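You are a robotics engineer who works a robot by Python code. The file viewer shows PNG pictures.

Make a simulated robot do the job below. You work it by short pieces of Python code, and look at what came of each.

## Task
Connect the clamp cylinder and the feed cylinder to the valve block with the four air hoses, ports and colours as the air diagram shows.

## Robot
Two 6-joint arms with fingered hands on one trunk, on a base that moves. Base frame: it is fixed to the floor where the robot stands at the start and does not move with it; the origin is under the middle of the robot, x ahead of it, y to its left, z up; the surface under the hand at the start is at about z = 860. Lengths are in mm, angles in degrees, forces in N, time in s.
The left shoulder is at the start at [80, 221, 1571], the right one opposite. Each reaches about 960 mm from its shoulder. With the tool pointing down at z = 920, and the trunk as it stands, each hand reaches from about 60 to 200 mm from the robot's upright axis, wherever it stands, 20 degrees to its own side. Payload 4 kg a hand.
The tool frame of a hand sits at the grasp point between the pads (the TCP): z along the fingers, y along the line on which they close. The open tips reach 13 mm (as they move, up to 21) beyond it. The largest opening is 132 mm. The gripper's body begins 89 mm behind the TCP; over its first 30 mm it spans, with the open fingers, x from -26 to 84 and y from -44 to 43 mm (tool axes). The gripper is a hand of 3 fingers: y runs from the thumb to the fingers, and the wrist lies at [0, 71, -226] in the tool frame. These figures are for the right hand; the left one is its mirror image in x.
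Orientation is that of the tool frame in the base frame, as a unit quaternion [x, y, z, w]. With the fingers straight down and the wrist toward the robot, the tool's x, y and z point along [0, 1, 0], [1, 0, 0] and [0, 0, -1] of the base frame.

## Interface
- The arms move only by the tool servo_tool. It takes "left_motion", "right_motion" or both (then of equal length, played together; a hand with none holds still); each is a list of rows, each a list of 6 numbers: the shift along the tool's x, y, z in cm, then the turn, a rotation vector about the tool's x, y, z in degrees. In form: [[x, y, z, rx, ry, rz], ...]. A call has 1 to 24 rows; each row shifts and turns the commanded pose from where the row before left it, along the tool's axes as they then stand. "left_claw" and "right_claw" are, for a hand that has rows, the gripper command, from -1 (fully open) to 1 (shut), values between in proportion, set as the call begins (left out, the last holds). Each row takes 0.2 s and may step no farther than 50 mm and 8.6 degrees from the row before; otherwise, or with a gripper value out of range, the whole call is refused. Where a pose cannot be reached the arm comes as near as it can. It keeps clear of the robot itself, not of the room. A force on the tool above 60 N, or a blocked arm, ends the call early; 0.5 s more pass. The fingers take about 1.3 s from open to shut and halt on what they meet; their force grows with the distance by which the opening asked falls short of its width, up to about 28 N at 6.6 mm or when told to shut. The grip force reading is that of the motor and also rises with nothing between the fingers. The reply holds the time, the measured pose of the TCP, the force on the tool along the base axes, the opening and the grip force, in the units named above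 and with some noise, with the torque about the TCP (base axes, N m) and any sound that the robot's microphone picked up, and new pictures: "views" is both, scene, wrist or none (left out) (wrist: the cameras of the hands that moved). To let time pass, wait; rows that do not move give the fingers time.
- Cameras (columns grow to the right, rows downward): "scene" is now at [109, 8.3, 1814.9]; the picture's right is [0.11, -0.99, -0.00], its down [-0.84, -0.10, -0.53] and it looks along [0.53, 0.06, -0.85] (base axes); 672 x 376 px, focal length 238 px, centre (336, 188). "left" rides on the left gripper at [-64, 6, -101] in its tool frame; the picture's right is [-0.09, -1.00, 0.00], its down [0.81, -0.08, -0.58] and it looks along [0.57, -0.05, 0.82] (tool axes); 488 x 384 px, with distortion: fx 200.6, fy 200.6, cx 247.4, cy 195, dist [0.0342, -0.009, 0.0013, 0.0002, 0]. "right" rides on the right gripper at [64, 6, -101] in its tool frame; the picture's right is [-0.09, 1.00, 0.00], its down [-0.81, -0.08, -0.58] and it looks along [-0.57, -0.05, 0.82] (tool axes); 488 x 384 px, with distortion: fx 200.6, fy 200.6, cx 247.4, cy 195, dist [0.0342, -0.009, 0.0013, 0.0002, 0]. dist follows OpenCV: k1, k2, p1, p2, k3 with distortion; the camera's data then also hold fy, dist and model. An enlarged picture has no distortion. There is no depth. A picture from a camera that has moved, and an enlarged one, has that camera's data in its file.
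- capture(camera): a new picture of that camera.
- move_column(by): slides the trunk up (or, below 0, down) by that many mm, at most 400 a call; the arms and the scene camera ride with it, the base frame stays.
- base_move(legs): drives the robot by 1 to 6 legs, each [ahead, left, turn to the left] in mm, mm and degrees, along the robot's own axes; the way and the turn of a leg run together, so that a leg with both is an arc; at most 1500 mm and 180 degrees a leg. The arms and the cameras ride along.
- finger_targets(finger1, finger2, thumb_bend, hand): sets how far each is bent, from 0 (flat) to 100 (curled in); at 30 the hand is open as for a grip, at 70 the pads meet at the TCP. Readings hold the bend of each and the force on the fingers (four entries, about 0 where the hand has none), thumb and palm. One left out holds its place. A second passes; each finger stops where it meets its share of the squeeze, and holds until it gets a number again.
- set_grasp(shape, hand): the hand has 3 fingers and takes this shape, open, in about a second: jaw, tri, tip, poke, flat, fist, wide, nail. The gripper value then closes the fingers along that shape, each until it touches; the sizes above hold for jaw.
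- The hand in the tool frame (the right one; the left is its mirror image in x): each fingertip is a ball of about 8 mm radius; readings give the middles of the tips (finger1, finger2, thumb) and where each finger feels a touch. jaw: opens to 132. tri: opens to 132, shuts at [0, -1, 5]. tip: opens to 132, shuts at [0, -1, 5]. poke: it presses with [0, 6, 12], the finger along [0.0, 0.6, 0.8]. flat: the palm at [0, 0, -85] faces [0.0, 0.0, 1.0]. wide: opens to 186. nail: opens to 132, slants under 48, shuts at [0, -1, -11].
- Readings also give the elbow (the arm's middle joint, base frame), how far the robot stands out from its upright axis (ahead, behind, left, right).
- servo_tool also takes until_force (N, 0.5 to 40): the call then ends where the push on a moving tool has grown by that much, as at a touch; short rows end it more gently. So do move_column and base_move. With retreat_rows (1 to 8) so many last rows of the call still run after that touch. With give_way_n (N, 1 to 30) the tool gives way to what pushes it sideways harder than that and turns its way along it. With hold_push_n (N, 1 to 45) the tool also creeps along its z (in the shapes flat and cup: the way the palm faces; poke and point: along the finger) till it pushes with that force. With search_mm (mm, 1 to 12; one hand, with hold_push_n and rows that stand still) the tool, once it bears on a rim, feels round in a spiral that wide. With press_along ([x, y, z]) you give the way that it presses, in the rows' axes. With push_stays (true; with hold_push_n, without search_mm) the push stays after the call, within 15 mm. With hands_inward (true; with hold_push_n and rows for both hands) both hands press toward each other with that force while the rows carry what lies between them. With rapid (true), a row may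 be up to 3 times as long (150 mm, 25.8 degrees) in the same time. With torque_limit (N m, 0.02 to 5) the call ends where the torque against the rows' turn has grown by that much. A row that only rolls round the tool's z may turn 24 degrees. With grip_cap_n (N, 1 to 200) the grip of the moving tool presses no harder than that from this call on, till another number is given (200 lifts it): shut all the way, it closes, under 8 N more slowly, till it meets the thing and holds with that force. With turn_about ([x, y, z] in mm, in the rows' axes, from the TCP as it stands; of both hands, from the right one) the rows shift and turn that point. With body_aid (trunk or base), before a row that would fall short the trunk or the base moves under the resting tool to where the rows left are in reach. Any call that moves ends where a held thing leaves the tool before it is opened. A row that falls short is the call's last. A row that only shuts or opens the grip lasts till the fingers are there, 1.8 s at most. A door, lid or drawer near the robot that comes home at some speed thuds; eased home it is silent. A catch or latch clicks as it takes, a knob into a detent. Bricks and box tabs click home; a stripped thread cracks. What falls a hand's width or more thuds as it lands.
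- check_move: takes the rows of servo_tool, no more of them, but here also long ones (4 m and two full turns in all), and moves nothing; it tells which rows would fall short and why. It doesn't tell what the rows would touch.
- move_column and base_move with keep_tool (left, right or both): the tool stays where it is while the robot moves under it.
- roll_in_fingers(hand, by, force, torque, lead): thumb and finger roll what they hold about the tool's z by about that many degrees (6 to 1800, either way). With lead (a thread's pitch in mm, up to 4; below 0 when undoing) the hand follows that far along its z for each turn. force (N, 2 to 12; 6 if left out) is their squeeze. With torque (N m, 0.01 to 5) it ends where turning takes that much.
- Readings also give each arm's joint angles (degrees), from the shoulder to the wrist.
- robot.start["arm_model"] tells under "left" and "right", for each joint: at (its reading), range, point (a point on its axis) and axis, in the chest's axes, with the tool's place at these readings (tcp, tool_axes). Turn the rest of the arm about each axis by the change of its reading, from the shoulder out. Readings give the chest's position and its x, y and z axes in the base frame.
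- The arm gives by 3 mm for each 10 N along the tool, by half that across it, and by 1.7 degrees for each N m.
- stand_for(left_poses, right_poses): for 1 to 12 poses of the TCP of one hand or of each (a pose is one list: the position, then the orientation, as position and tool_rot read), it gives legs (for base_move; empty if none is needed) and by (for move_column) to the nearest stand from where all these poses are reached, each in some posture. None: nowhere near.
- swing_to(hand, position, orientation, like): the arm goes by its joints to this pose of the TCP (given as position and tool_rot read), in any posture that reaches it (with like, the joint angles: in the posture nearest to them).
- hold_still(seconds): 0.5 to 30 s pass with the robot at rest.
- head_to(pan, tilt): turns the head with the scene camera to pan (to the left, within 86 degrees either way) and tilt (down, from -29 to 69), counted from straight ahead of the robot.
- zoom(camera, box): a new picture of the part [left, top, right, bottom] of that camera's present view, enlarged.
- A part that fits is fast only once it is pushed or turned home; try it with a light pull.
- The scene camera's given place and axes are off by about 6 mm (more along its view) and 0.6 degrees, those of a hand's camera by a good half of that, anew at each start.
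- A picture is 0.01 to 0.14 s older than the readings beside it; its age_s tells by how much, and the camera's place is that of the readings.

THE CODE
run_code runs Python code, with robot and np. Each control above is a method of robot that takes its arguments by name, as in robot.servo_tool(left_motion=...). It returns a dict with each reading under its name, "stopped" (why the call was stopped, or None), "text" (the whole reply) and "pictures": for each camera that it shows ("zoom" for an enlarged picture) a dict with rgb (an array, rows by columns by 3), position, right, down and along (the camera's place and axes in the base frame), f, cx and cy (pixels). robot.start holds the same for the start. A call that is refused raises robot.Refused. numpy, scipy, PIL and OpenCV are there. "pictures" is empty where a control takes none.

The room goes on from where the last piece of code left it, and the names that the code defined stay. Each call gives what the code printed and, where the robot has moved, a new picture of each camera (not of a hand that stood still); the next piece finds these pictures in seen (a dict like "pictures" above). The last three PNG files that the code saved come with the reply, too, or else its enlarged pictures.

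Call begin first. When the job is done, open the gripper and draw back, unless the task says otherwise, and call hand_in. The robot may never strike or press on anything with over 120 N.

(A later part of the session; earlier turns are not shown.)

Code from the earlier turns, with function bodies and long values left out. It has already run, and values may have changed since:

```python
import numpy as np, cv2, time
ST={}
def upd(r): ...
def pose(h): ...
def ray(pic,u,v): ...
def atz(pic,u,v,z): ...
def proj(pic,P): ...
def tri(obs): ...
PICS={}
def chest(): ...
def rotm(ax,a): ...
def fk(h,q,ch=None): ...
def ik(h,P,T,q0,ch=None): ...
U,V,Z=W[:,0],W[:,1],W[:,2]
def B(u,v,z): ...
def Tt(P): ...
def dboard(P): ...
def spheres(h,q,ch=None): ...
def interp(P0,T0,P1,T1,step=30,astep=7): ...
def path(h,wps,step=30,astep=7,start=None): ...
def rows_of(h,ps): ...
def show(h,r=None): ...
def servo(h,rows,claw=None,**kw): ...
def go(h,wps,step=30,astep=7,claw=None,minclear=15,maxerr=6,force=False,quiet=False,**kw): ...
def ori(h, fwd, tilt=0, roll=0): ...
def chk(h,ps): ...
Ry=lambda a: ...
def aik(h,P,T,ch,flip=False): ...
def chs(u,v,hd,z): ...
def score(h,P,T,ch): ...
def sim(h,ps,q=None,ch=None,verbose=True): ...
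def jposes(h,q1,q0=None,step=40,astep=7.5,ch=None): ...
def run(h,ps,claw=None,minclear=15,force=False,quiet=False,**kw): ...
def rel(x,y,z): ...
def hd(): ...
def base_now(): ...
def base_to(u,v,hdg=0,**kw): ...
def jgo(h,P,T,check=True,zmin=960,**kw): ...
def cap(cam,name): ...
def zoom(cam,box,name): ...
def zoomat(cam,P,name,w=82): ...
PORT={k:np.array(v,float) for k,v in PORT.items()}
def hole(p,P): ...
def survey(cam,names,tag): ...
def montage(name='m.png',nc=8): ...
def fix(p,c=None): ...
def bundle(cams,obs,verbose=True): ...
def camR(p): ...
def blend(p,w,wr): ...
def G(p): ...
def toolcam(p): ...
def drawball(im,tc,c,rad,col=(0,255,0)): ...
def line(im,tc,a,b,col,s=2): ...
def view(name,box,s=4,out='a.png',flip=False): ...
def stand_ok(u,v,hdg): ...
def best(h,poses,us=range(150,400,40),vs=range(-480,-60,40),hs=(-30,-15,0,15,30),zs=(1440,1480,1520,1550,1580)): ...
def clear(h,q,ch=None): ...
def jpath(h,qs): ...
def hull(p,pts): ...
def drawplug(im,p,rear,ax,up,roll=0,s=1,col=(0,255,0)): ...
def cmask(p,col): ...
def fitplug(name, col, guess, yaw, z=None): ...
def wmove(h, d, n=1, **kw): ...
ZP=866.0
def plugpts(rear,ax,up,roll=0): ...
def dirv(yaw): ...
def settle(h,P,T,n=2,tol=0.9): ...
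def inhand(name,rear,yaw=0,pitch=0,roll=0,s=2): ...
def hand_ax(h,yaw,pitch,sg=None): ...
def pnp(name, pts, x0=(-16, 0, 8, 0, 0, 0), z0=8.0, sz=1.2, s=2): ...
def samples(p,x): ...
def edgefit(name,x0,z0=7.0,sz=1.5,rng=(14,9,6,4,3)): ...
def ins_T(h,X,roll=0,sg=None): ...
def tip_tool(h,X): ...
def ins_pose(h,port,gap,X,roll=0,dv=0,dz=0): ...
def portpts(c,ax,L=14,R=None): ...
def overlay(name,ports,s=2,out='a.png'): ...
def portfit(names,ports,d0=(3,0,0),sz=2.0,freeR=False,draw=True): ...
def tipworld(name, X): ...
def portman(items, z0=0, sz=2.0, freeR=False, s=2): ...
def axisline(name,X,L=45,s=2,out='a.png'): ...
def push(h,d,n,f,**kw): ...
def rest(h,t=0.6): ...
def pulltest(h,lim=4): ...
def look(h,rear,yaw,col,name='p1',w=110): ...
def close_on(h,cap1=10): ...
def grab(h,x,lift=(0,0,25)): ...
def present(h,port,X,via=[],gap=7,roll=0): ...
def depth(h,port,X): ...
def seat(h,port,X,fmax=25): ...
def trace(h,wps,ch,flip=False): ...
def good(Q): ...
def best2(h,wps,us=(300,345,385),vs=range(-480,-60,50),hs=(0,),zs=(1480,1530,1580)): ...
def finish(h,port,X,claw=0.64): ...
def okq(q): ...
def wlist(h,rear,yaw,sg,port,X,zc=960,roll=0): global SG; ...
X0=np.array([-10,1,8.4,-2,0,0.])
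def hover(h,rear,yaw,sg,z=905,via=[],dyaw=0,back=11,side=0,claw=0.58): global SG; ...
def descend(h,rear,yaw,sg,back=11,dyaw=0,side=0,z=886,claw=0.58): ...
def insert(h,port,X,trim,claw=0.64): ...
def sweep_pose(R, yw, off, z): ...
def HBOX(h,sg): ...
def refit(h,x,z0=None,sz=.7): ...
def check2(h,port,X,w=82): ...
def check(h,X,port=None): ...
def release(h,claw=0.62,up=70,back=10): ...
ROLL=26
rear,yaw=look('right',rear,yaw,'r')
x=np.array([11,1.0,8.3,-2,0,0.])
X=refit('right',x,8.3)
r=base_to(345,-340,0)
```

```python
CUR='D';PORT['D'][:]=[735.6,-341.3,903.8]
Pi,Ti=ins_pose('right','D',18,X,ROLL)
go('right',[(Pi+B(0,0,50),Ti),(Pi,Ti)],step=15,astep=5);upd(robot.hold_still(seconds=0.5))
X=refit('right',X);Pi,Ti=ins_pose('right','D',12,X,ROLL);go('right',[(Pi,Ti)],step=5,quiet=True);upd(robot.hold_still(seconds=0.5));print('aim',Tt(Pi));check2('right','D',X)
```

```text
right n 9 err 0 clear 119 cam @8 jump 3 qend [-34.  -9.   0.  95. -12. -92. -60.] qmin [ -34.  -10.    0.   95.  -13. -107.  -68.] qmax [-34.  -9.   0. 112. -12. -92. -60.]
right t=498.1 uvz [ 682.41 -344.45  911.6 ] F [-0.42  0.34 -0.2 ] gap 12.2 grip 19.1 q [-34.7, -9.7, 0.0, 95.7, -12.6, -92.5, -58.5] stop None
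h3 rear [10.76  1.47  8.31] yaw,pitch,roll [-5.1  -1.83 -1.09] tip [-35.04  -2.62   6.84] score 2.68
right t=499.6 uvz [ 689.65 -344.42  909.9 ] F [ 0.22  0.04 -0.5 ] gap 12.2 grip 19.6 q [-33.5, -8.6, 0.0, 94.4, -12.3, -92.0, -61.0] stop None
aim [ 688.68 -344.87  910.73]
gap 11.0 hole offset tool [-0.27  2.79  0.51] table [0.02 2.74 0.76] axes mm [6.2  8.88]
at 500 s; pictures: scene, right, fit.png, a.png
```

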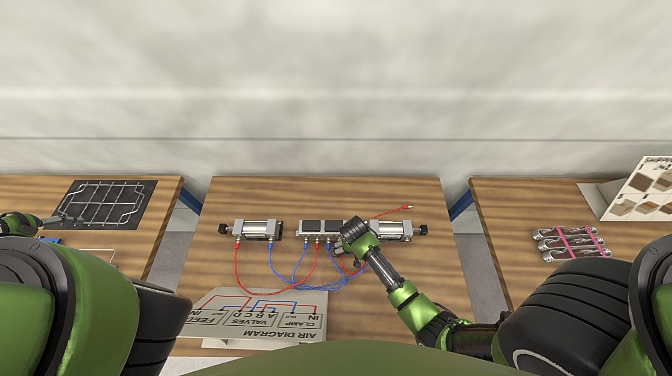

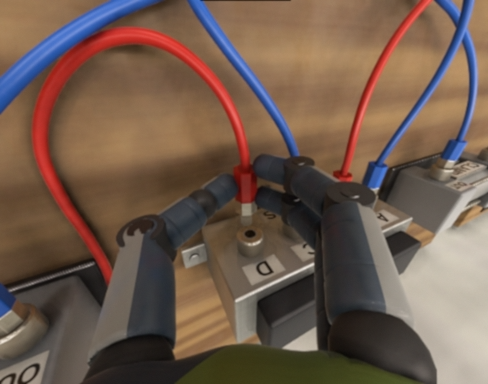

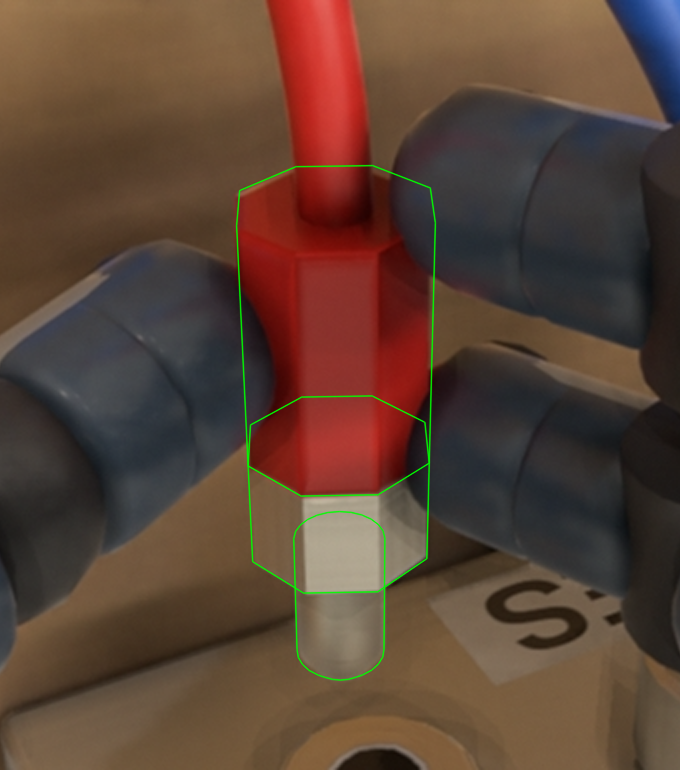

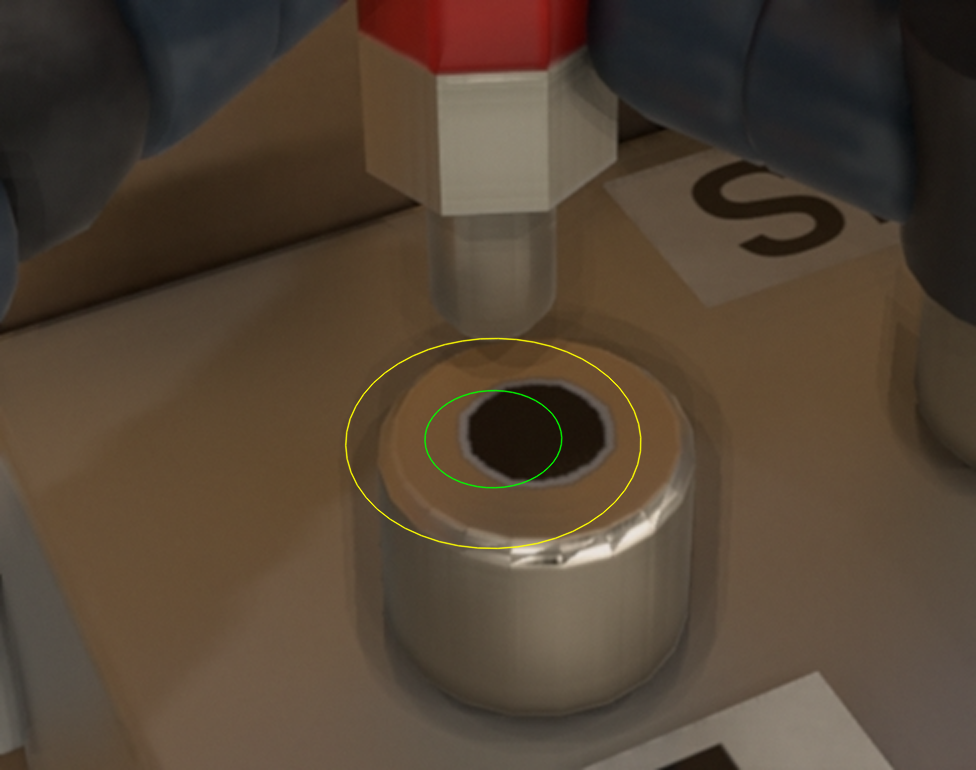

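```python
wmove('right',(4,2.4,1.1),2);rest('right');check2('right','D',X)
ok=insert('right','D',X,(0.5,0,0),claw=0.64)
```

```text
right uvz [ 694.   -343.59  910.1 ] Fmean [ 0.19  0.1  -0.12] M [0.   0.01 0.02] ff [9.1, 8.6, 0.0, 0.0, 17.2, 0.0]
gap 6.7 hole offset tool [-0.02  0.36 -0.28] table [0.   0.2  0.41] axes mm [5.97 8.58]
right t=504.9 uvz [ 702.1  -341.85  909.  ] F [-0.11  0.66  1.1 ] gap 11.9 grip 27.8 q [-32.7, -6.9, 0.0, 92.8, -12.5, -91.7, -61.9] stop stopped in row 13 (right hand): the force on the tool changed by as much as was asked; the commanded pose now lies on the row's line, as far along as the tool got
right uvz [ 701.56 -341.89  908.9 ] Fmean [0.19 0.75 1.27] M [ 0.   -0.06 -0.01] ff [13.3, 14.6, 0.1, 0.0, 26.0, 0.0]
depth 0.8592355015740907
not entered
gap -0.9 no hole found
at 506 s; pictures: scene, right, a.png
```

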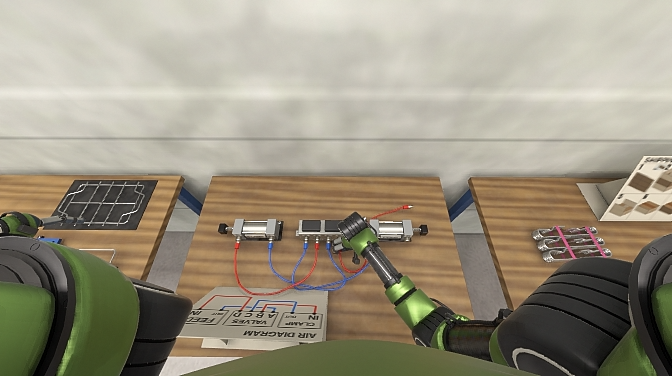

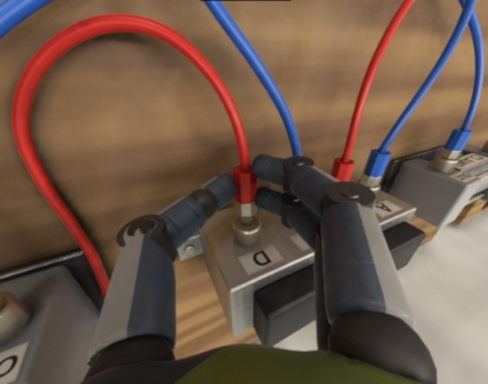

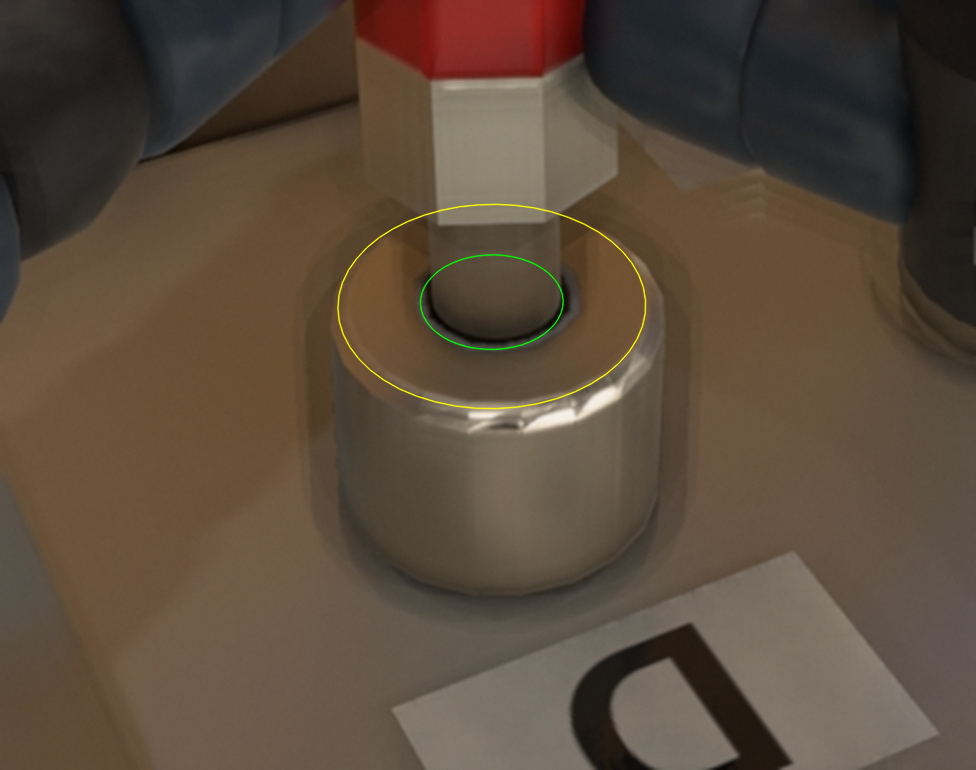

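```python
ok=insert('right','D',X,(0,0.3,1.3),claw=0.64)
```

```text
right t=508.1 uvz [ 706.39 -343.2   911.1 ] F [-1.05  0.33 -0.4 ] gap 12.1 grip 28.5 q [-32.5, -6.6, 0.0, 92.7, -12.5, -92.1, -62.2] stop stopped in row 7 (right hand): the force on the tool changed by as much as was asked; the commanded pose now lies on the row's line, as far along as the tool got
right uvz [ 706.3  -343.17  911.2 ] Fmean [-0.95 -0.06 -0.39] M [-0.07 -0.01  0.04] ff [10.1, 9.1, 0.1, 0.1, 18.7, 0.0]
depth 5.591670375510648
right uvz [ 705.06 -342.78  910.3 ] Fmean [-4.75 -0.01  0.22] M [-0.   -0.01 -0.01] ff [13.7, 13.2, 0.1, 0.0, 25.3, 0.1]
   depth 4.3 snap False [] None
right uvz [ 708.55 -341.99  910.4 ] Fmean [-5.83 -0.96  0.03] M [-0.01  0.01 -0.02] ff [13.9, 12.4, 0.0, 0.0, 26.0, 0.0]
   depth 7.8 snap False [] None
right uvz [ 708.67 -341.61  910.4 ] Fmean [-10.54  -0.76   1.41] M [-0.   -0.01  0.02] ff [14.4, 13.1, 0.1, 0.1, 26.0, 0.1]
   depth 7.9 snap False [] None
right uvz [ 711.91 -342.32  910.4 ] Fmean [-13.85  -0.48   1.37] M [-0.02  0.05  0.02] ff [14.8, 13.0, 0.0, 0.1, 26.0, 0.1]
   depth 11.1 snap False [] None
right uvz [ 714.56 -341.9   911.  ] Fmean [-11.23  -0.38   0.93] M [-0.02  0.05 -0.01] ff [14.6, 12.9, 0.0, 0.0, 25.8, 0.1]
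   depth 13.8 snap True ['heard: snap'] None
right uvz [ 714.56 -341.9   911.  ] Fmean [-11.57  -0.03   1.48] M [-0.02  0.03  0.  ] ff [14.6, 12.8, 0.1, 0.0, 25.7, 0.0]
right uvz [ 714.28 -341.81  911.2 ] Fmean [-6.11  0.04 -0.37] M [-0.01  0.04  0.02] ff [13.9, 12.6, 0.0, 0.0, 25.4, 0.0]
right uvz [ 714.15 -341.87  911.3 ] Fmean [ 1.43 -0.32 -1.26] M [0.02 0.   0.01] ff [10.4, 9.6, 0.1, 0.1, 20.4, 0.0]
right uvz [ 713.96 -341.81  911.  ] Fmean [ 3.41 -0.24  0.33] M [ 0.01 -0.01  0.  ] ff [12.7, 12.5, 0.1, 0.0, 25.3, 0.1]
moved back 0.6023007503993085 pull 3.406904916087532
right t=522.3 uvz [ 713.42 -341.54  910.4 ] F [-0.13 -0.07 -0.3 ] gap 22.3 grip 0.1 q [-31.8, -5.4, 0.0, 91.4, -12.5, -91.8, -62.7] stop None
right t=523.8 uvz [ 713.41 -352.54  931.4 ] F [ 0.61 -0.72  0.5 ] gap 23.8 grip 0.1 q [-30.3, -6.8, 0.0, 96.4, -12.7, -95.0, -65.0] stop None
right t=525.0 uvz [ 701.07 -352.43  981.2 ] F [ 0.28  0.23 -0.2 ] gap 23.8 grip 0.1 q [-31.3, -8.7, 0.0, 106.4, -13.0, -103.2, -65.8] stop None
at 525 s; pictures: scene, right, i1.png
```

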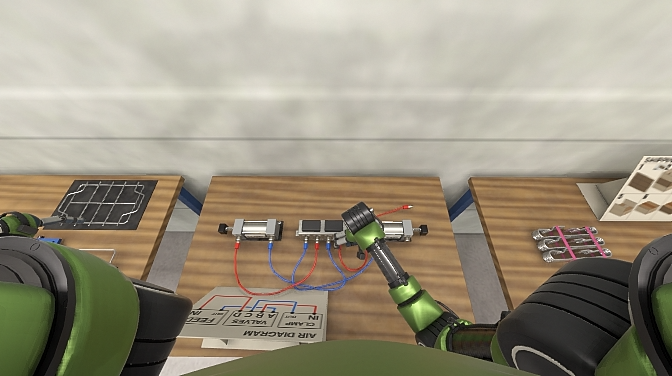

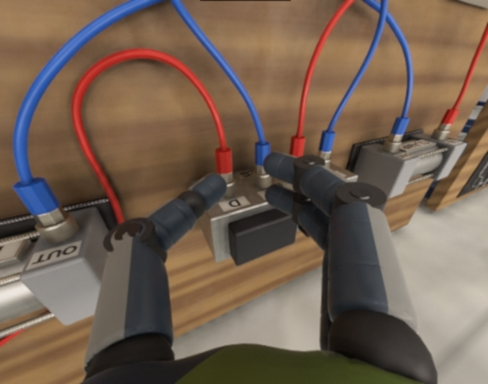

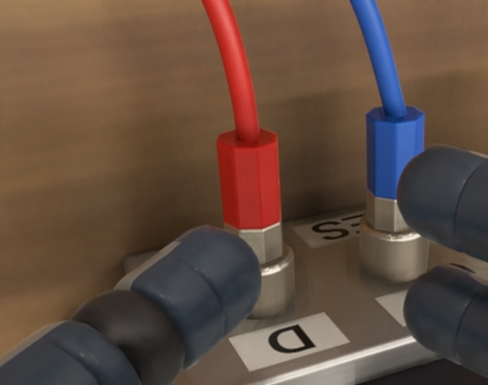

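```python
p=zoom('scene',[340,180,452,243],'s3');s3=p
a,b=[Tt(atz(PICS['s3'],*uv,ZP)) for uv in[(380,170),(425,155)]];print(a,b)
SG=1
rear=B(915,-630,ZP);yaw=-72;PORT['fIN'][:]=[734.3,-608.5,903.0]
for roll in(0,-15):
    Pi,Ti=ins_pose('right','fIN',19,X0,roll);g=Tt(rear+11*dirv(yaw))
    w=[(B(g[0],g[1],872),ori('right',108)),(B(g[0],g[1],1040),ori('right',108)),(B(800,-630,1060),ori('right',135,0,0)),(B(685,-610,1030),rotm(U,roll)@ori('right',170)),(Pi,Ti),ins_pose('right','fIN',-14,X0,roll)]
    for u,v in((341,-338),(300,-420),(341,-440)):
        ch=chs(u,v,0,1584);q=aik('right',*w[0],ch);print(roll,u,v,end=' ');sim('right',path('right',w[1:],start=w[0]),q,ch)
```

```text
[ 890.79 -633.77  866.  ] [ 903.13 -669.01  866.  ]
0 341 -338 right n 23 err 0 clear 106 hand @0 jump 8 qend [ 22.  -9.   0.  93.  38. -98.  71.] qmin [  13.  -15.    0.   67.   21. -110.   69.] qmax [ 25.  12.   0. 118.  41. -47. 147.]
0 300 -420 right n 23 err 0 clear 106 hand @1 jump 9 qend [  6.  -6.   0.  90.  40. -88.  83.] qmin [  3. -12.   0.  59.  14. -99.  83.] qmax [  7.  18.   0. 116.  41. -41. 158.]
0 341 -440 right n 23 err 0 clear 106 hand @0 jump 7 qend [  3. -12.   0.  96.  40. -86.  85.] qmin [  0. -19.   0.  69.  13. -96.  85.] qmax [  4.  10.   0. 121.  40. -43. 161.]
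-15 341 -338 right n 23 err 0 clear 106 hand @0 jump 8 qend [ 11. -12.   0.  97.  25. -89.  80.] qmin [  11.  -18.    0.   67.   21. -103.   79.] qmax [ 20.  12.   0. 122.  36. -47. 147.]
-15 300 -420 right n 23 err 0 clear 106 hand @1 jump 9 qend [ -4.  -6.   0.  92.  25. -83.  94.] qmin [ -5. -12.   0.  59.  14. -96.  94.] qmax [  6.  18.   0. 118.  30. -41. 158.]
-15 341 -440 right n 23 err 0 clear 106 hand @0 jump 7 qend [ -9. -12.   0.  98.  25. -81.  98.] qmin [-10. -18.   0.  69.  13. -93.  98.] qmax [  3.  10.   0. 123.  29. -43. 161.]
at 525 s; pictures: s3.png
```

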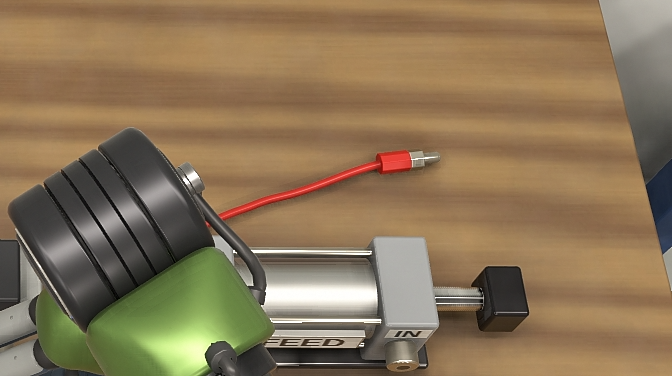

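```python
go('right',[(B(740,-400,1030),ori('right',10,0,26))],claw=0.58)
r=base_to(312,-395,0);show('right',r)
rear=B(899,-624,ZP);yaw=-80
jgo('right',B(880,-635,1010),ori('right',115),zmin=1000)
hover('right',rear,yaw,1,z=940,dyaw=2)
rear,yaw=look('right',rear,yaw,'r')
```

```text
right n 3 err 0 clear 171 elbow @0 jump 6 qend [ -21.   -4.    0.  110.  -14. -108.  -84.] qmin [ -27.   -7.    0.  107.  -14. -108.  -84.] qmax [ -21.   -4.    0.  110.  -13. -105.  -72.]
right t=526.2 uvz [ 741.04 -398.58 1030.6 ] F [ 0.54  0.04 -0.6 ] gap 27.2 grip 0.0 q [-20.8, -4.9, 0.0, 111.0, -14.4, -108.2, -83.6] stop None
base (array([ 317.41, -395.34]), -0.1999999999999993) None t 528.1
right t=528.1 uvz [ 712.48 -454.9  1029.6 ] F [-0.51  0.37  0.2 ] gap 27.2 grip 0.0 q [-20.9, -4.8, 0.0, 110.9, -14.4, -108.2, -83.5] stop None
every row is in reach
right n 37 err 0 clear 133 cam @28 jump 6 qend [  7.   7.   0.  92.  22. -66. 145.] qmin [ -20.   -4.    0.   92.  -13. -107.  -78.] qmax [  7.   7.   0. 110.  22. -66. 145.]
right t=536.8 uvz [ 881.29 -636.15 1011.6 ] F [-0.16  0.16  0.4 ] gap 27.2 grip 0.1 q [7.2, 6.5, 0.0, 93.6, 22.3, -66.2, 145.1] stop None
right n 3 err 0 clear 124 hand @2 jump 6 qend [  4.  10.   0.  77.  14. -49. 158.] qmin [  4.   8.   0.  77.  14. -60. 149.] qmax [  6.  10.   0.  88.  20. -49. 158.]
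right t=537.9 uvz [ 898.89 -632.89  939.4 ] F [-0.15 -0.48  0.  ] gap 27.4 grip 0.0 q [4.5, 8.7, 0.0, 78.8, 13.9, -49.4, 157.9] stop None
aim [ 900.91 -634.83  940.  ]
p1 rear [ 900.07 -625.26  866.  ] yaw -82.4 cost 0.029
at 538 s; pictures: scene, right, left, fit_p1.png
```

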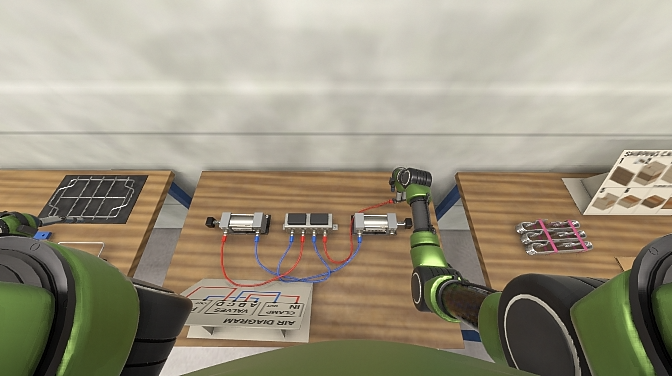

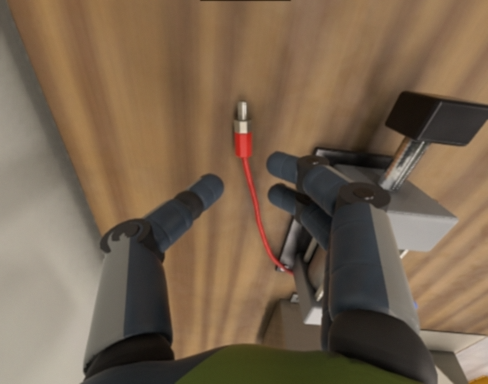

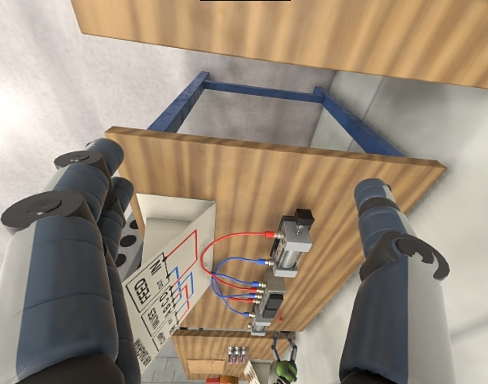

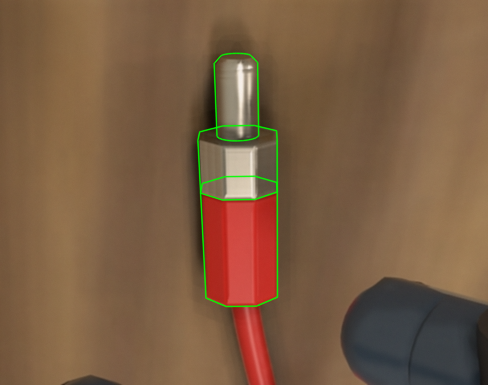

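```python
x=descend('right',rear,yaw,1,back=11.5,dyaw=3.5,z=930)
```

```text
right n 1 err 0 clear 123 hand @0 jump 4 qend [  5.  10.   0.  75.  14. -47. 158.] qmin [  5.  10.   0.  75.  14. -47. 158.] qmax [  5.  10.   0.  75.  14. -47. 158.]
right t=539.2 uvz [ 901.56 -637.72  929.7 ] F [0.18 0.57 0.2 ] gap 27.4 grip 0.1 q [4.9, 9.5, 0.0, 76.3, 13.7, -47.6, 158.6] stop None
aim [ 901.58 -636.66  930.  ]
right t=543.8 uvz [ 900.65 -637.96  886.3 ] F [ 0.47  0.48 -0.1 ] gap 27.4 grip 0.0 q [5.0, 11.5, 0.0, 66.0, 16.0, -39.6, 155.4] stop None
right t=546.6 uvz [ 902.65 -638.27  874.7 ] F [-0.43  0.97 -0.6 ] gap 27.9 grip 0.1 q [4.9, 12.4, 0.0, 62.9, 16.8, -37.5, 154.5] stop stopped in row 11 (right hand): the force on the tool changed by as much as was asked; the commanded pose now lies on the row's line, as far along as the tool got
h1 rear [-11.83   0.48   9.37] yaw,pitch,roll [ 3.07 -0.54 -3.42] tip [34.1   2.94  8.94] score 2.73
at 547 s; pictures: scene, right, fit.png
```

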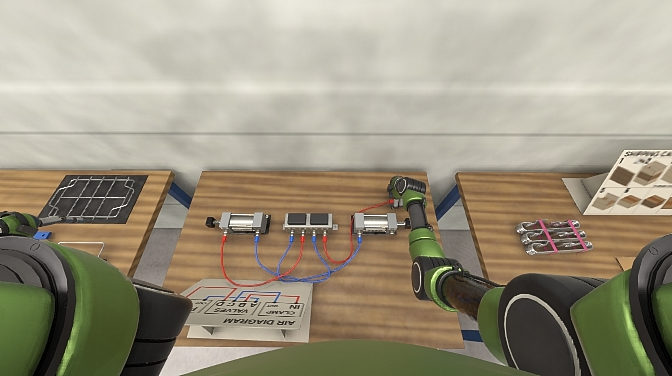

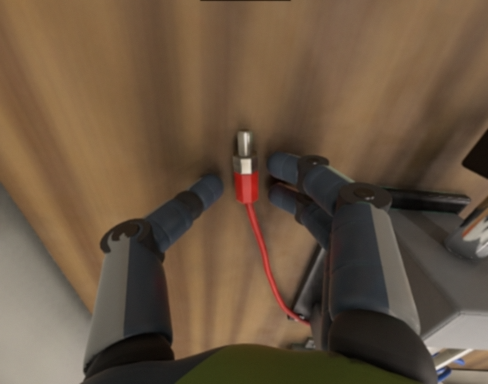

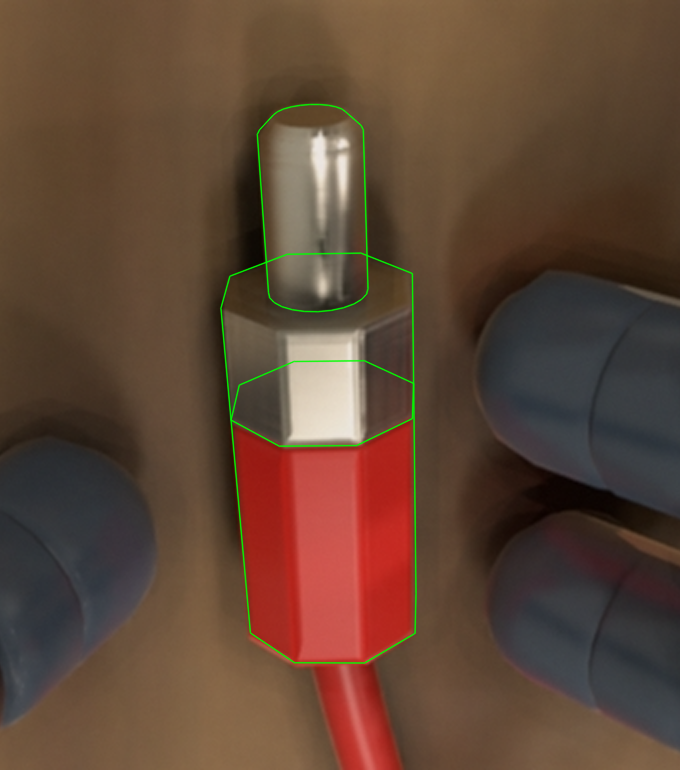

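```python
servo('right',[[-0.08,0.05,0,0,0,0]])
x[0]+=1.2;x[3]=1
X=grab('right',x,lift=(3,5,25))
go('right',[(B(900,-610,980),ori('right',108)),(B(850,-590,1075),ori('right',122))],step=15,astep=5,until_force=6)
zoom('scene',[280,170,470,276],'s3')
```

```text
right t=550.4 uvz [ 903.   -638.49  874.8 ] F [-0.79  0.15  4.3 ] gap 12.3 grip 9.9 q [4.8, 12.5, 0.0, 62.6, 16.7, -37.2, 154.6] stop None
right t=551.1 uvz [ 901.13 -638.42  874.8 ] F [-1.68  0.    2.6 ] gap 12.7 grip 27.7 q [4.8, 12.5, 0.0, 62.5, 16.7, -37.2, 154.5] stop None
[[12.1, 12.2, 4.7], [-11.8, 10.8, 4.9], [0.2, -13.6, 2.0]] [14.6, 14.8, 0.0, 0.1, 25.8, 0.0] [[11.6, 6.9, 6.0], [-11.0, 7.0, 5.0], [-0.6, -7.6, 3.0]]
right t=552.4 uvz [ 904.43 -633.28  897.9 ] F [ 0.29 -0.09 -0.2 ] gap 12.7 grip 27.7 q [4.1, 11.2, 0.0, 68.4, 14.6, -41.4, 157.5] stop None
[[12.4, 11.2, 4.8], [-11.8, 10.8, 4.9], [0.2, -13.6, 2.0]] [13.2, 13.1, 0.1, 0.0, 26.3, 0.0]
h3 rear [-12.29  -1.11   8.64] yaw,pitch,roll [ 0.32 -1.18  3.45] tip [33.69 -0.86  7.7 ] score 2.65
right n 14 err 0 clear 121 hand @0 jump 3 qend [  2.   4.   0. 106.  22. -77. 148.] qmin [  2.   4.   0.  70.  15. -77. 148.] qmax [  4.  12.   0. 106.  22. -44. 157.]
right t=560.7 uvz [ 851.4  -588.98 1076.3 ] F [-0.71  0.75  0.2 ] gap 12.6 grip 28.1 q [1.8, 3.9, 0.0, 107.6, 21.4, -77.4, 148.0] stop None
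at 561 s; pictures: scene, right, fit.png, s3.png
```

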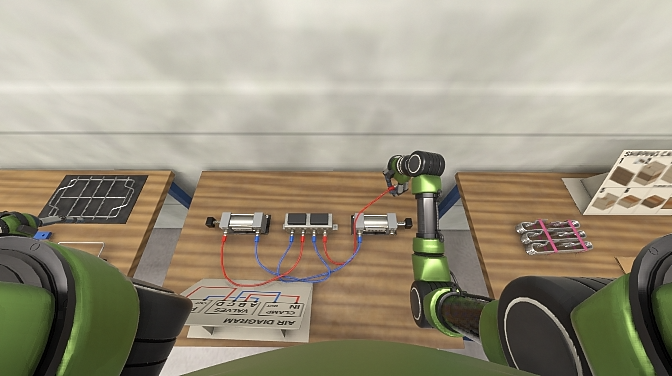

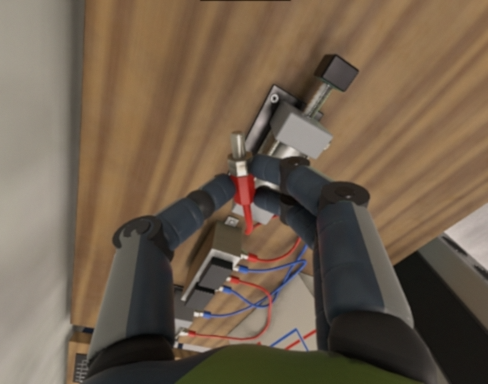

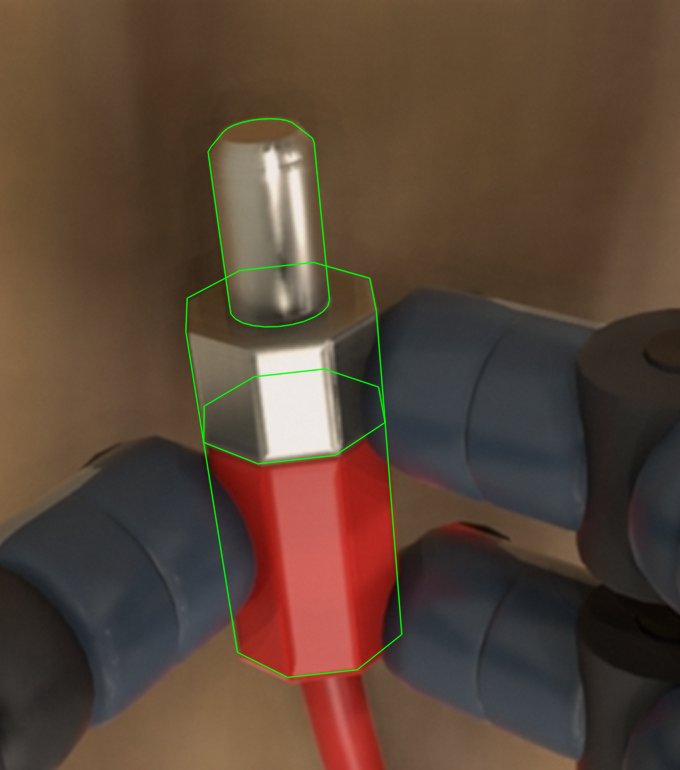

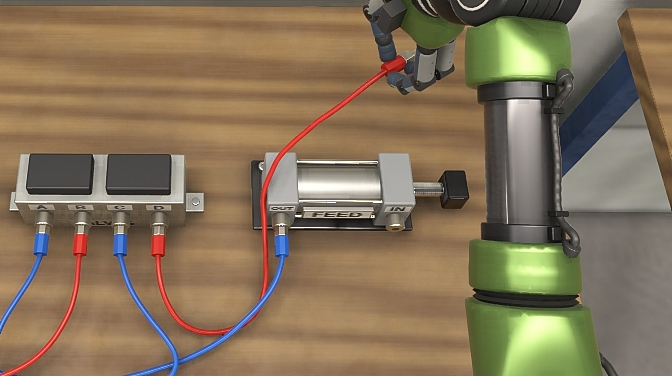

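```python
go('right',[(B(770,-620,1085),ori('right',138)),(B(680,-630,1040),ori('right',160))],step=15,astep=4)
CUR='fIN'
X=present('right','fIN',X,via=[(B(675,-615,980),ins_T('right',X))])
```

```text
right n 13 err 0 clear 183 cam @0 jump 4 qend [  17.  -15.    0.  120.   41. -100.  102.] qmin [   3.  -15.    0.  109.   23. -100.  102.] qmax [ 17.   3.   0. 120.  41. -79. 145.]
right t=563.8 uvz [ 678.56 -633.67 1039.3 ] F [-0.1   0.03  0.  ] gap 12.6 grip 28.1 q [18.3, -15.9, 0.0, 120.9, 41.1, -100.3, 101.1] stop None
right n 11 err 0 clear 250 upper @0 jump 4 qend [ 12. -11.   0.  95.  39. -94.  78.] qmin [  12.  -15.    0.   95.   39. -104.   78.] qmax [ 17. -11.   0. 118.  41. -94.  98.]
right t=566.5 uvz [ 682.55 -607.04  912.3 ] F [ 0.8  -0.46 -0.2 ] gap 12.6 grip 28.4 q [12.3, -11.6, 0.0, 96.1, 39.0, -94.6, 78.1] stop None
h3 rear [-12.18  -1.41   7.89] yaw,pitch,roll [0.2  0.02 2.94] tip [33.82 -1.24  7.91] score 2.72
right t=567.7 uvz [ 692.11 -609.32  910.7 ] F [-0.54 -0.04 -0.2 ] gap 12.6 grip 27.9 q [12.4, -10.7, 0.0, 94.9, 39.1, -93.3, 76.8] stop None
right t=568.2 uvz [ 692.23 -609.26  910.6 ] F [ 0.15  0.48 -0.4 ] gap 12.6 grip 27.4 q [12.4, -10.6, 0.0, 94.8, 39.1, -93.3, 76.9] stop None
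aim [ 693.47 -609.54  910.89]
at 568 s; pictures: scene, right, fit.png, a.png
```

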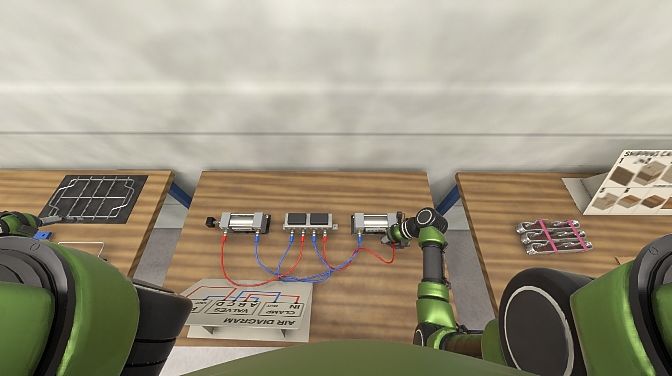

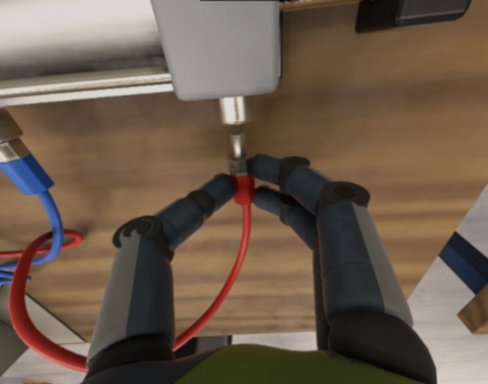

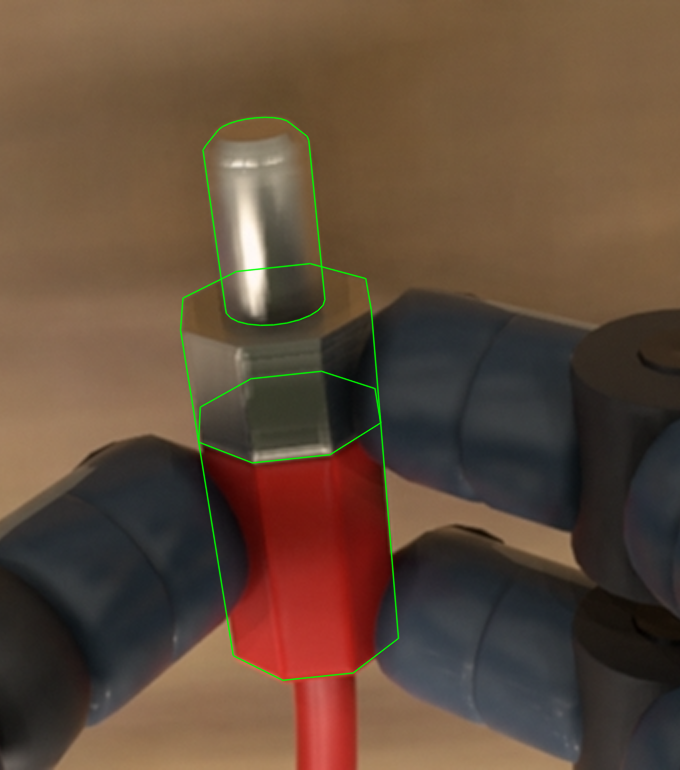

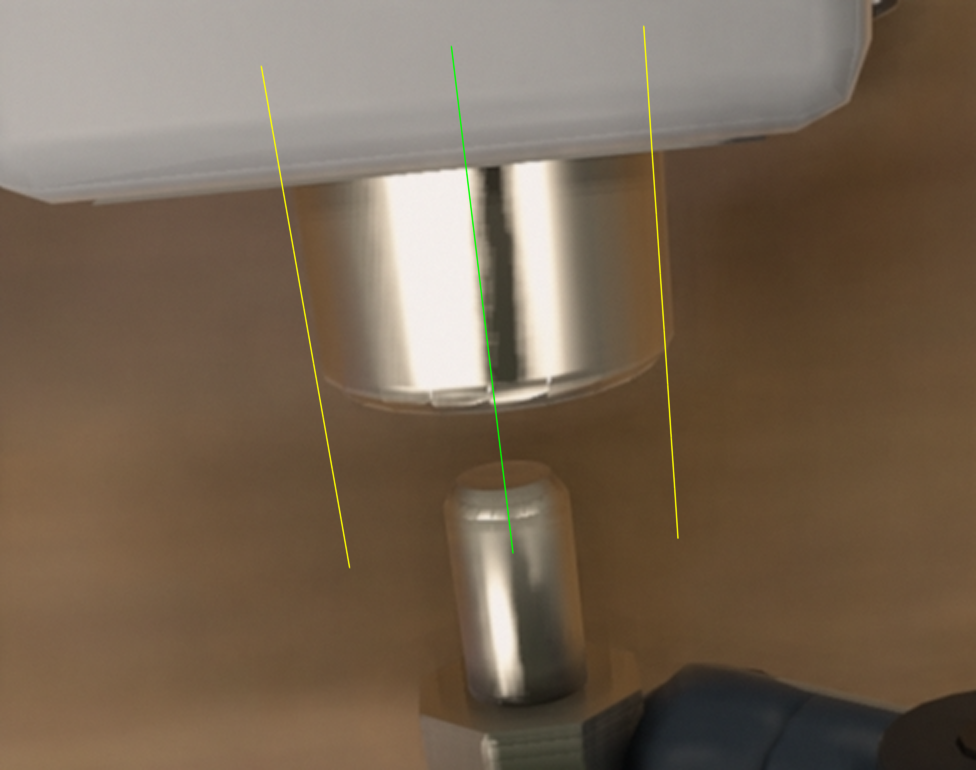

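```python
zoom('right',[0,190,130,292],'cu')
ok=insert('right','fIN',X,(1.5,-0.5,0.3),claw=0.6)
```

```text
right t=572.3 uvz [ 704.29 -609.91  910.4 ] F [-0.51 -1.62  0.7 ] gap 12.4 grip 27.8 q [12.1, -9.1, 0.0, 93.6, 39.1, -93.3, 77.2] stop stopped in row 15 (right hand): the force on the tool changed by as much as was asked; the commanded pose now lies on the row's line, as far along as the tool got
right uvz [ 704.29 -609.91  910.3 ] Fmean [-0.72 -1.34  0.82] M [ 0.    0.01 -0.05] ff [14.4, 12.6, 0.0, 0.1, 25.7, 0.0]
depth 3.818845623167466
right uvz [ 703.66 -609.92  911.4 ] Fmean [-4.76 -1.3   1.  ] M [-0.03 -0.01 -0.03] ff [14.6, 12.8, 0.0, 0.1, 25.7, 0.0]
   depth 3.1 snap False [] None
right uvz [ 707.66 -608.88  910.8 ] Fmean [-3.67 -3.07  0.81] M [-0.03  0.01 -0.1 ] ff [14.9, 12.9, 0.0, 0.0, 24.7, 0.0]
   depth 7.1 snap False [] None
right uvz [ 708.57 -610.63  910.6 ] Fmean [-6.51 -1.49  1.47] M [ 0.01 -0.01  0.01] ff [14.0, 13.3, 0.0, 0.0, 25.7, 0.0]
   depth 8.1 snap False [] None
right uvz [ 708.35 -610.35  911.3 ] Fmean [-11.82  -1.59   2.36] M [-0.    0.03 -0.04] ff [14.5, 13.3, 0.0, 0.0, 25.6, 0.1]
   depth 7.8 snap False [] None
right uvz [ 710.62 -610.13  909.5 ] Fmean [-14.86  -2.47   2.04] M [ 0.01  0.04 -0.06] ff [14.7, 13.3, 0.1, 0.0, 25.6, 0.0]
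   depth 10.1 snap False [] None
right uvz [ 714.33 -608.99  910.2 ] Fmean [-13.8   -1.19   3.09] M [0.03 0.01 0.  ] ff [14.3, 14.8, 0.0, 0.1, 27.5, 0.0]
   depth 13.8 snap True ['heard: snap'] None
right uvz [ 714.33 -608.99  910.2 ] Fmean [-13.9   -1.42   3.18] M [0.01 0.04 0.02] ff [14.2, 14.9, 0.1, 0.1, 27.5, 0.0]
right uvz [ 714.05 -609.22  910.3 ] Fmean [-6.61  1.05  1.98] M [0.02 0.   0.02] ff [13.0, 14.2, 0.0, 0.1, 28.7, 0.1]
right uvz [ 713.86 -609.16  910.3 ] Fmean [-2.87 -0.52  2.13] M [0.03 0.02 0.  ] ff [13.4, 14.7, 0.0, 0.0, 27.9, 0.0]
right uvz [ 713.18 -609.67  910.  ] Fmean [1.93 0.42 0.8 ] M [0.02 0.02 0.  ] ff [13.1, 14.6, 0.0, 0.0, 28.0, 0.0]
right uvz [ 712.95 -609.71  910.  ] Fmean [ 4.85  0.86 -0.15] M [-0.07  0.01  0.03] ff [12.8, 14.5, 0.0, 0.1, 28.0, 0.0]
moved back 1.3798650252778089 pull 4.8533522976394945
right t=588.4 uvz [ 712.61 -609.81  909.6 ] F [-0.34 -0.42 -0.3 ] gap 28.8 grip 0.1 q [11.8, -7.8, 0.0, 92.3, 39.3, -93.0, 77.3] stop None
right t=589.9 uvz [ 710.97 -610.03  933.3 ] F [ 0.25  0.45 -0.6 ] gap 26.7 grip 0.0 q [11.9, -8.8, 0.0, 97.3, 39.4, -96.1, 79.7] stop None
right t=591.1 uvz [ 701.26 -609.9   985.  ] F [-0.91 -0.55 -0.4 ] gap 26.7 grip 0.1 q [12.3, -10.7, 0.0, 107.5, 40.3, -102.7, 84.8] stop None
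at 591 s; pictures: scene, right, cu.png, i1.png
```

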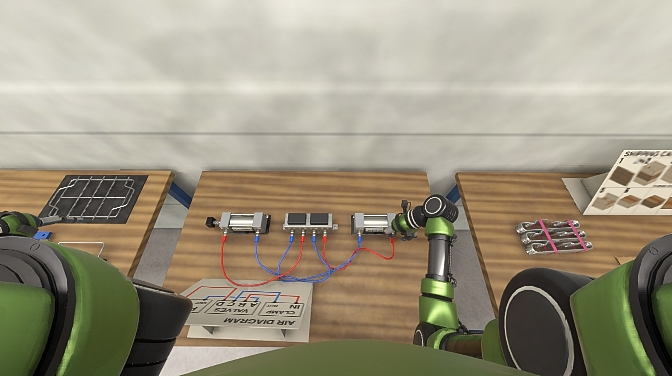

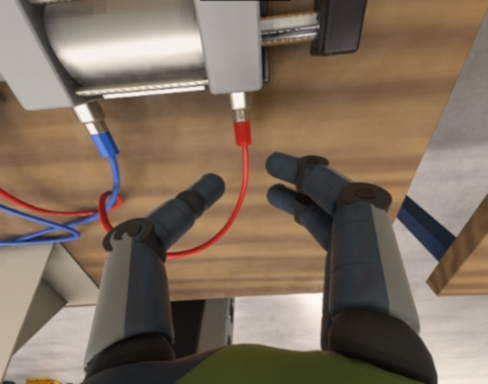

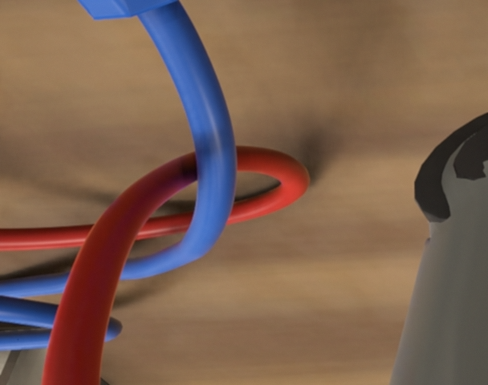

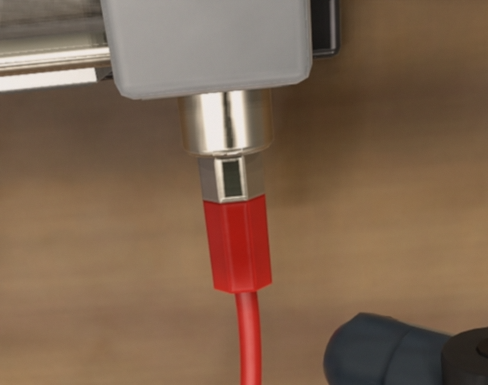

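```python
go('right',[(B(720,-640,1040),ori('right',150,0))],claw=0.0);upd(robot.hold_still(seconds=1))
zoom('scene',[195,195,425,324],'f1');zoom('scene',[305,215,417,278],'f2');zoomat('right',B(660,-470,900),'f3',w=200)
```

```text
right n 5 err 0 clear 251 upper @4 jump 5 qend [ 16. -11.   0. 117.  39. -94. 111.] qmin [  13.  -11.    0.  109.   39. -101.   90.] qmax [ 16. -10.   0. 117.  41. -94. 111.]
right t=592.6 uvz [ 719.72 -640.47 1038.4 ] F [-0.29  0.41  0.3 ] gap 65.6 grip 0.1 q [17.0, -11.4, 0.0, 117.1, 39.2, -93.8, 110.1] stop None
at 594 s; pictures: scene, right, f1.png, f2.png, f3.png
```

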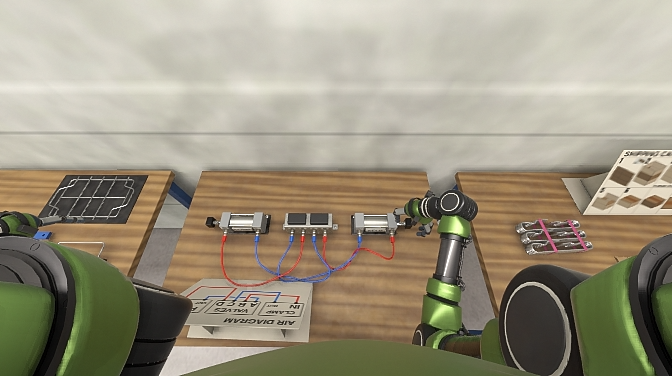

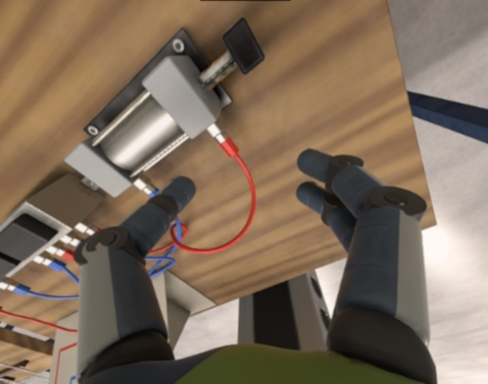

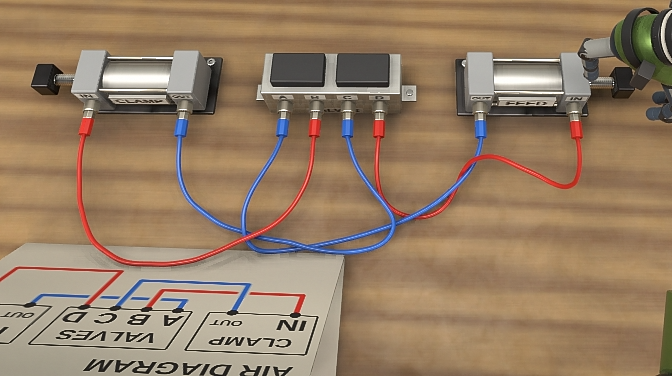

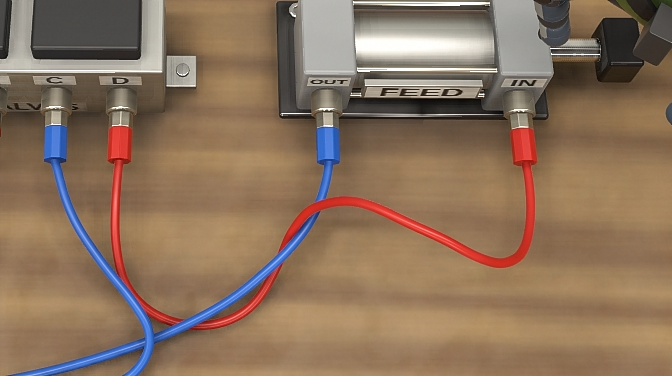

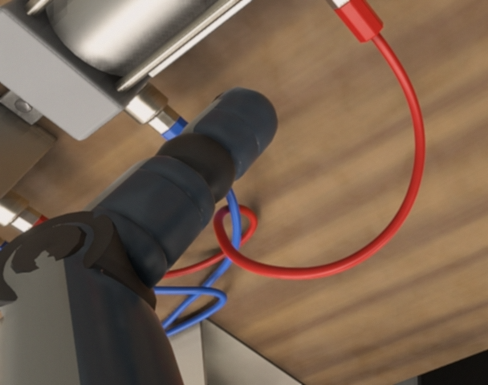

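```python
f1=PICS['f1'];print('board bottom corners now',Tt(atz(f1,24,243,860)).round(0),Tt(atz(f1,346,255,860)).round(0),'before (568,123) (566,-304)')
go('right',[(B(720,-720,1110),ori('right',140,-8))],claw=-1)
q=ST['right_joint angles'];print([(round(clear('right',q,chs(u,v,0,1584))[0]),round(clear('left',ST['left_joint angles'],chs(u,v,0,1584))[0])) for u,v in((317,-395),(220,-360),(120,-330))])
r=base_to(130,-330,0);r=upd(robot.hold_still(seconds=5));print([l for l in r['text'].split('\n') if 'heard' in l]);show('right');show('left')
zoomat('scene',B(700,-100,900),'g1',w=112);zoomat('scene',B(700,-440,900),'g2',w=112);p=zoomat('scene',B(640,-260,900),'g3',w=260)
for P in(B(568,123,860),B(566,-304,860),B(415,117,1132),B(415,-299,1132)): print(proj(p,P)[0].round(0))
```

```text
board bottom corners now [569. 115. 860.] [ 555. -308.  860.] before (568,123) (566,-304)
right n 4 err 0 clear 247 upper @2 jump 3 qend [ 28. -10.   0. 127.  38. -98. 111.] qmin [ 19. -11.   0. 119.  38. -98. 110.] qmax [ 28. -10.   0. 127.  38. -95. 111.]
right t=594.9 uvz [ 719.85 -722.19 1109.7 ] F [ 0.04 -0.54 -0.9 ] gap 131.6 grip 0.0 q [29.0, -10.0, 0.0, 127.9, 38.3, -99.1, 110.9] stop None
[(247, 133), (245, 133), (271, 181)]
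base (array([ 130.81, -329.7 ]), 0.10000000000000142) None t 597.4
[]
right t=602.4 uvz [ 536.04 -656.37 1109.7 ] F [-0.1   0.35 -0.1 ] gap 131.6 grip 0.1 q [28.9, -10.0, 0.0, 128.0, 38.2, -99.1, 110.9] stop None
left t=602.4 uvz [ 440.09  464.98 1151.  ] F [-0.01  0.32 -0.2 ] gap 131.8 grip 0.2 q [75.2, 40.5, 0.0, 64.5, 40.2, -95.2, 114.8] stop None
[101. 238.]
[362. 239.]
[-18. 287.]
[351. 288.]
at 602 s; pictures: scene, right, left, g1.png, g2.png, g3.png
```

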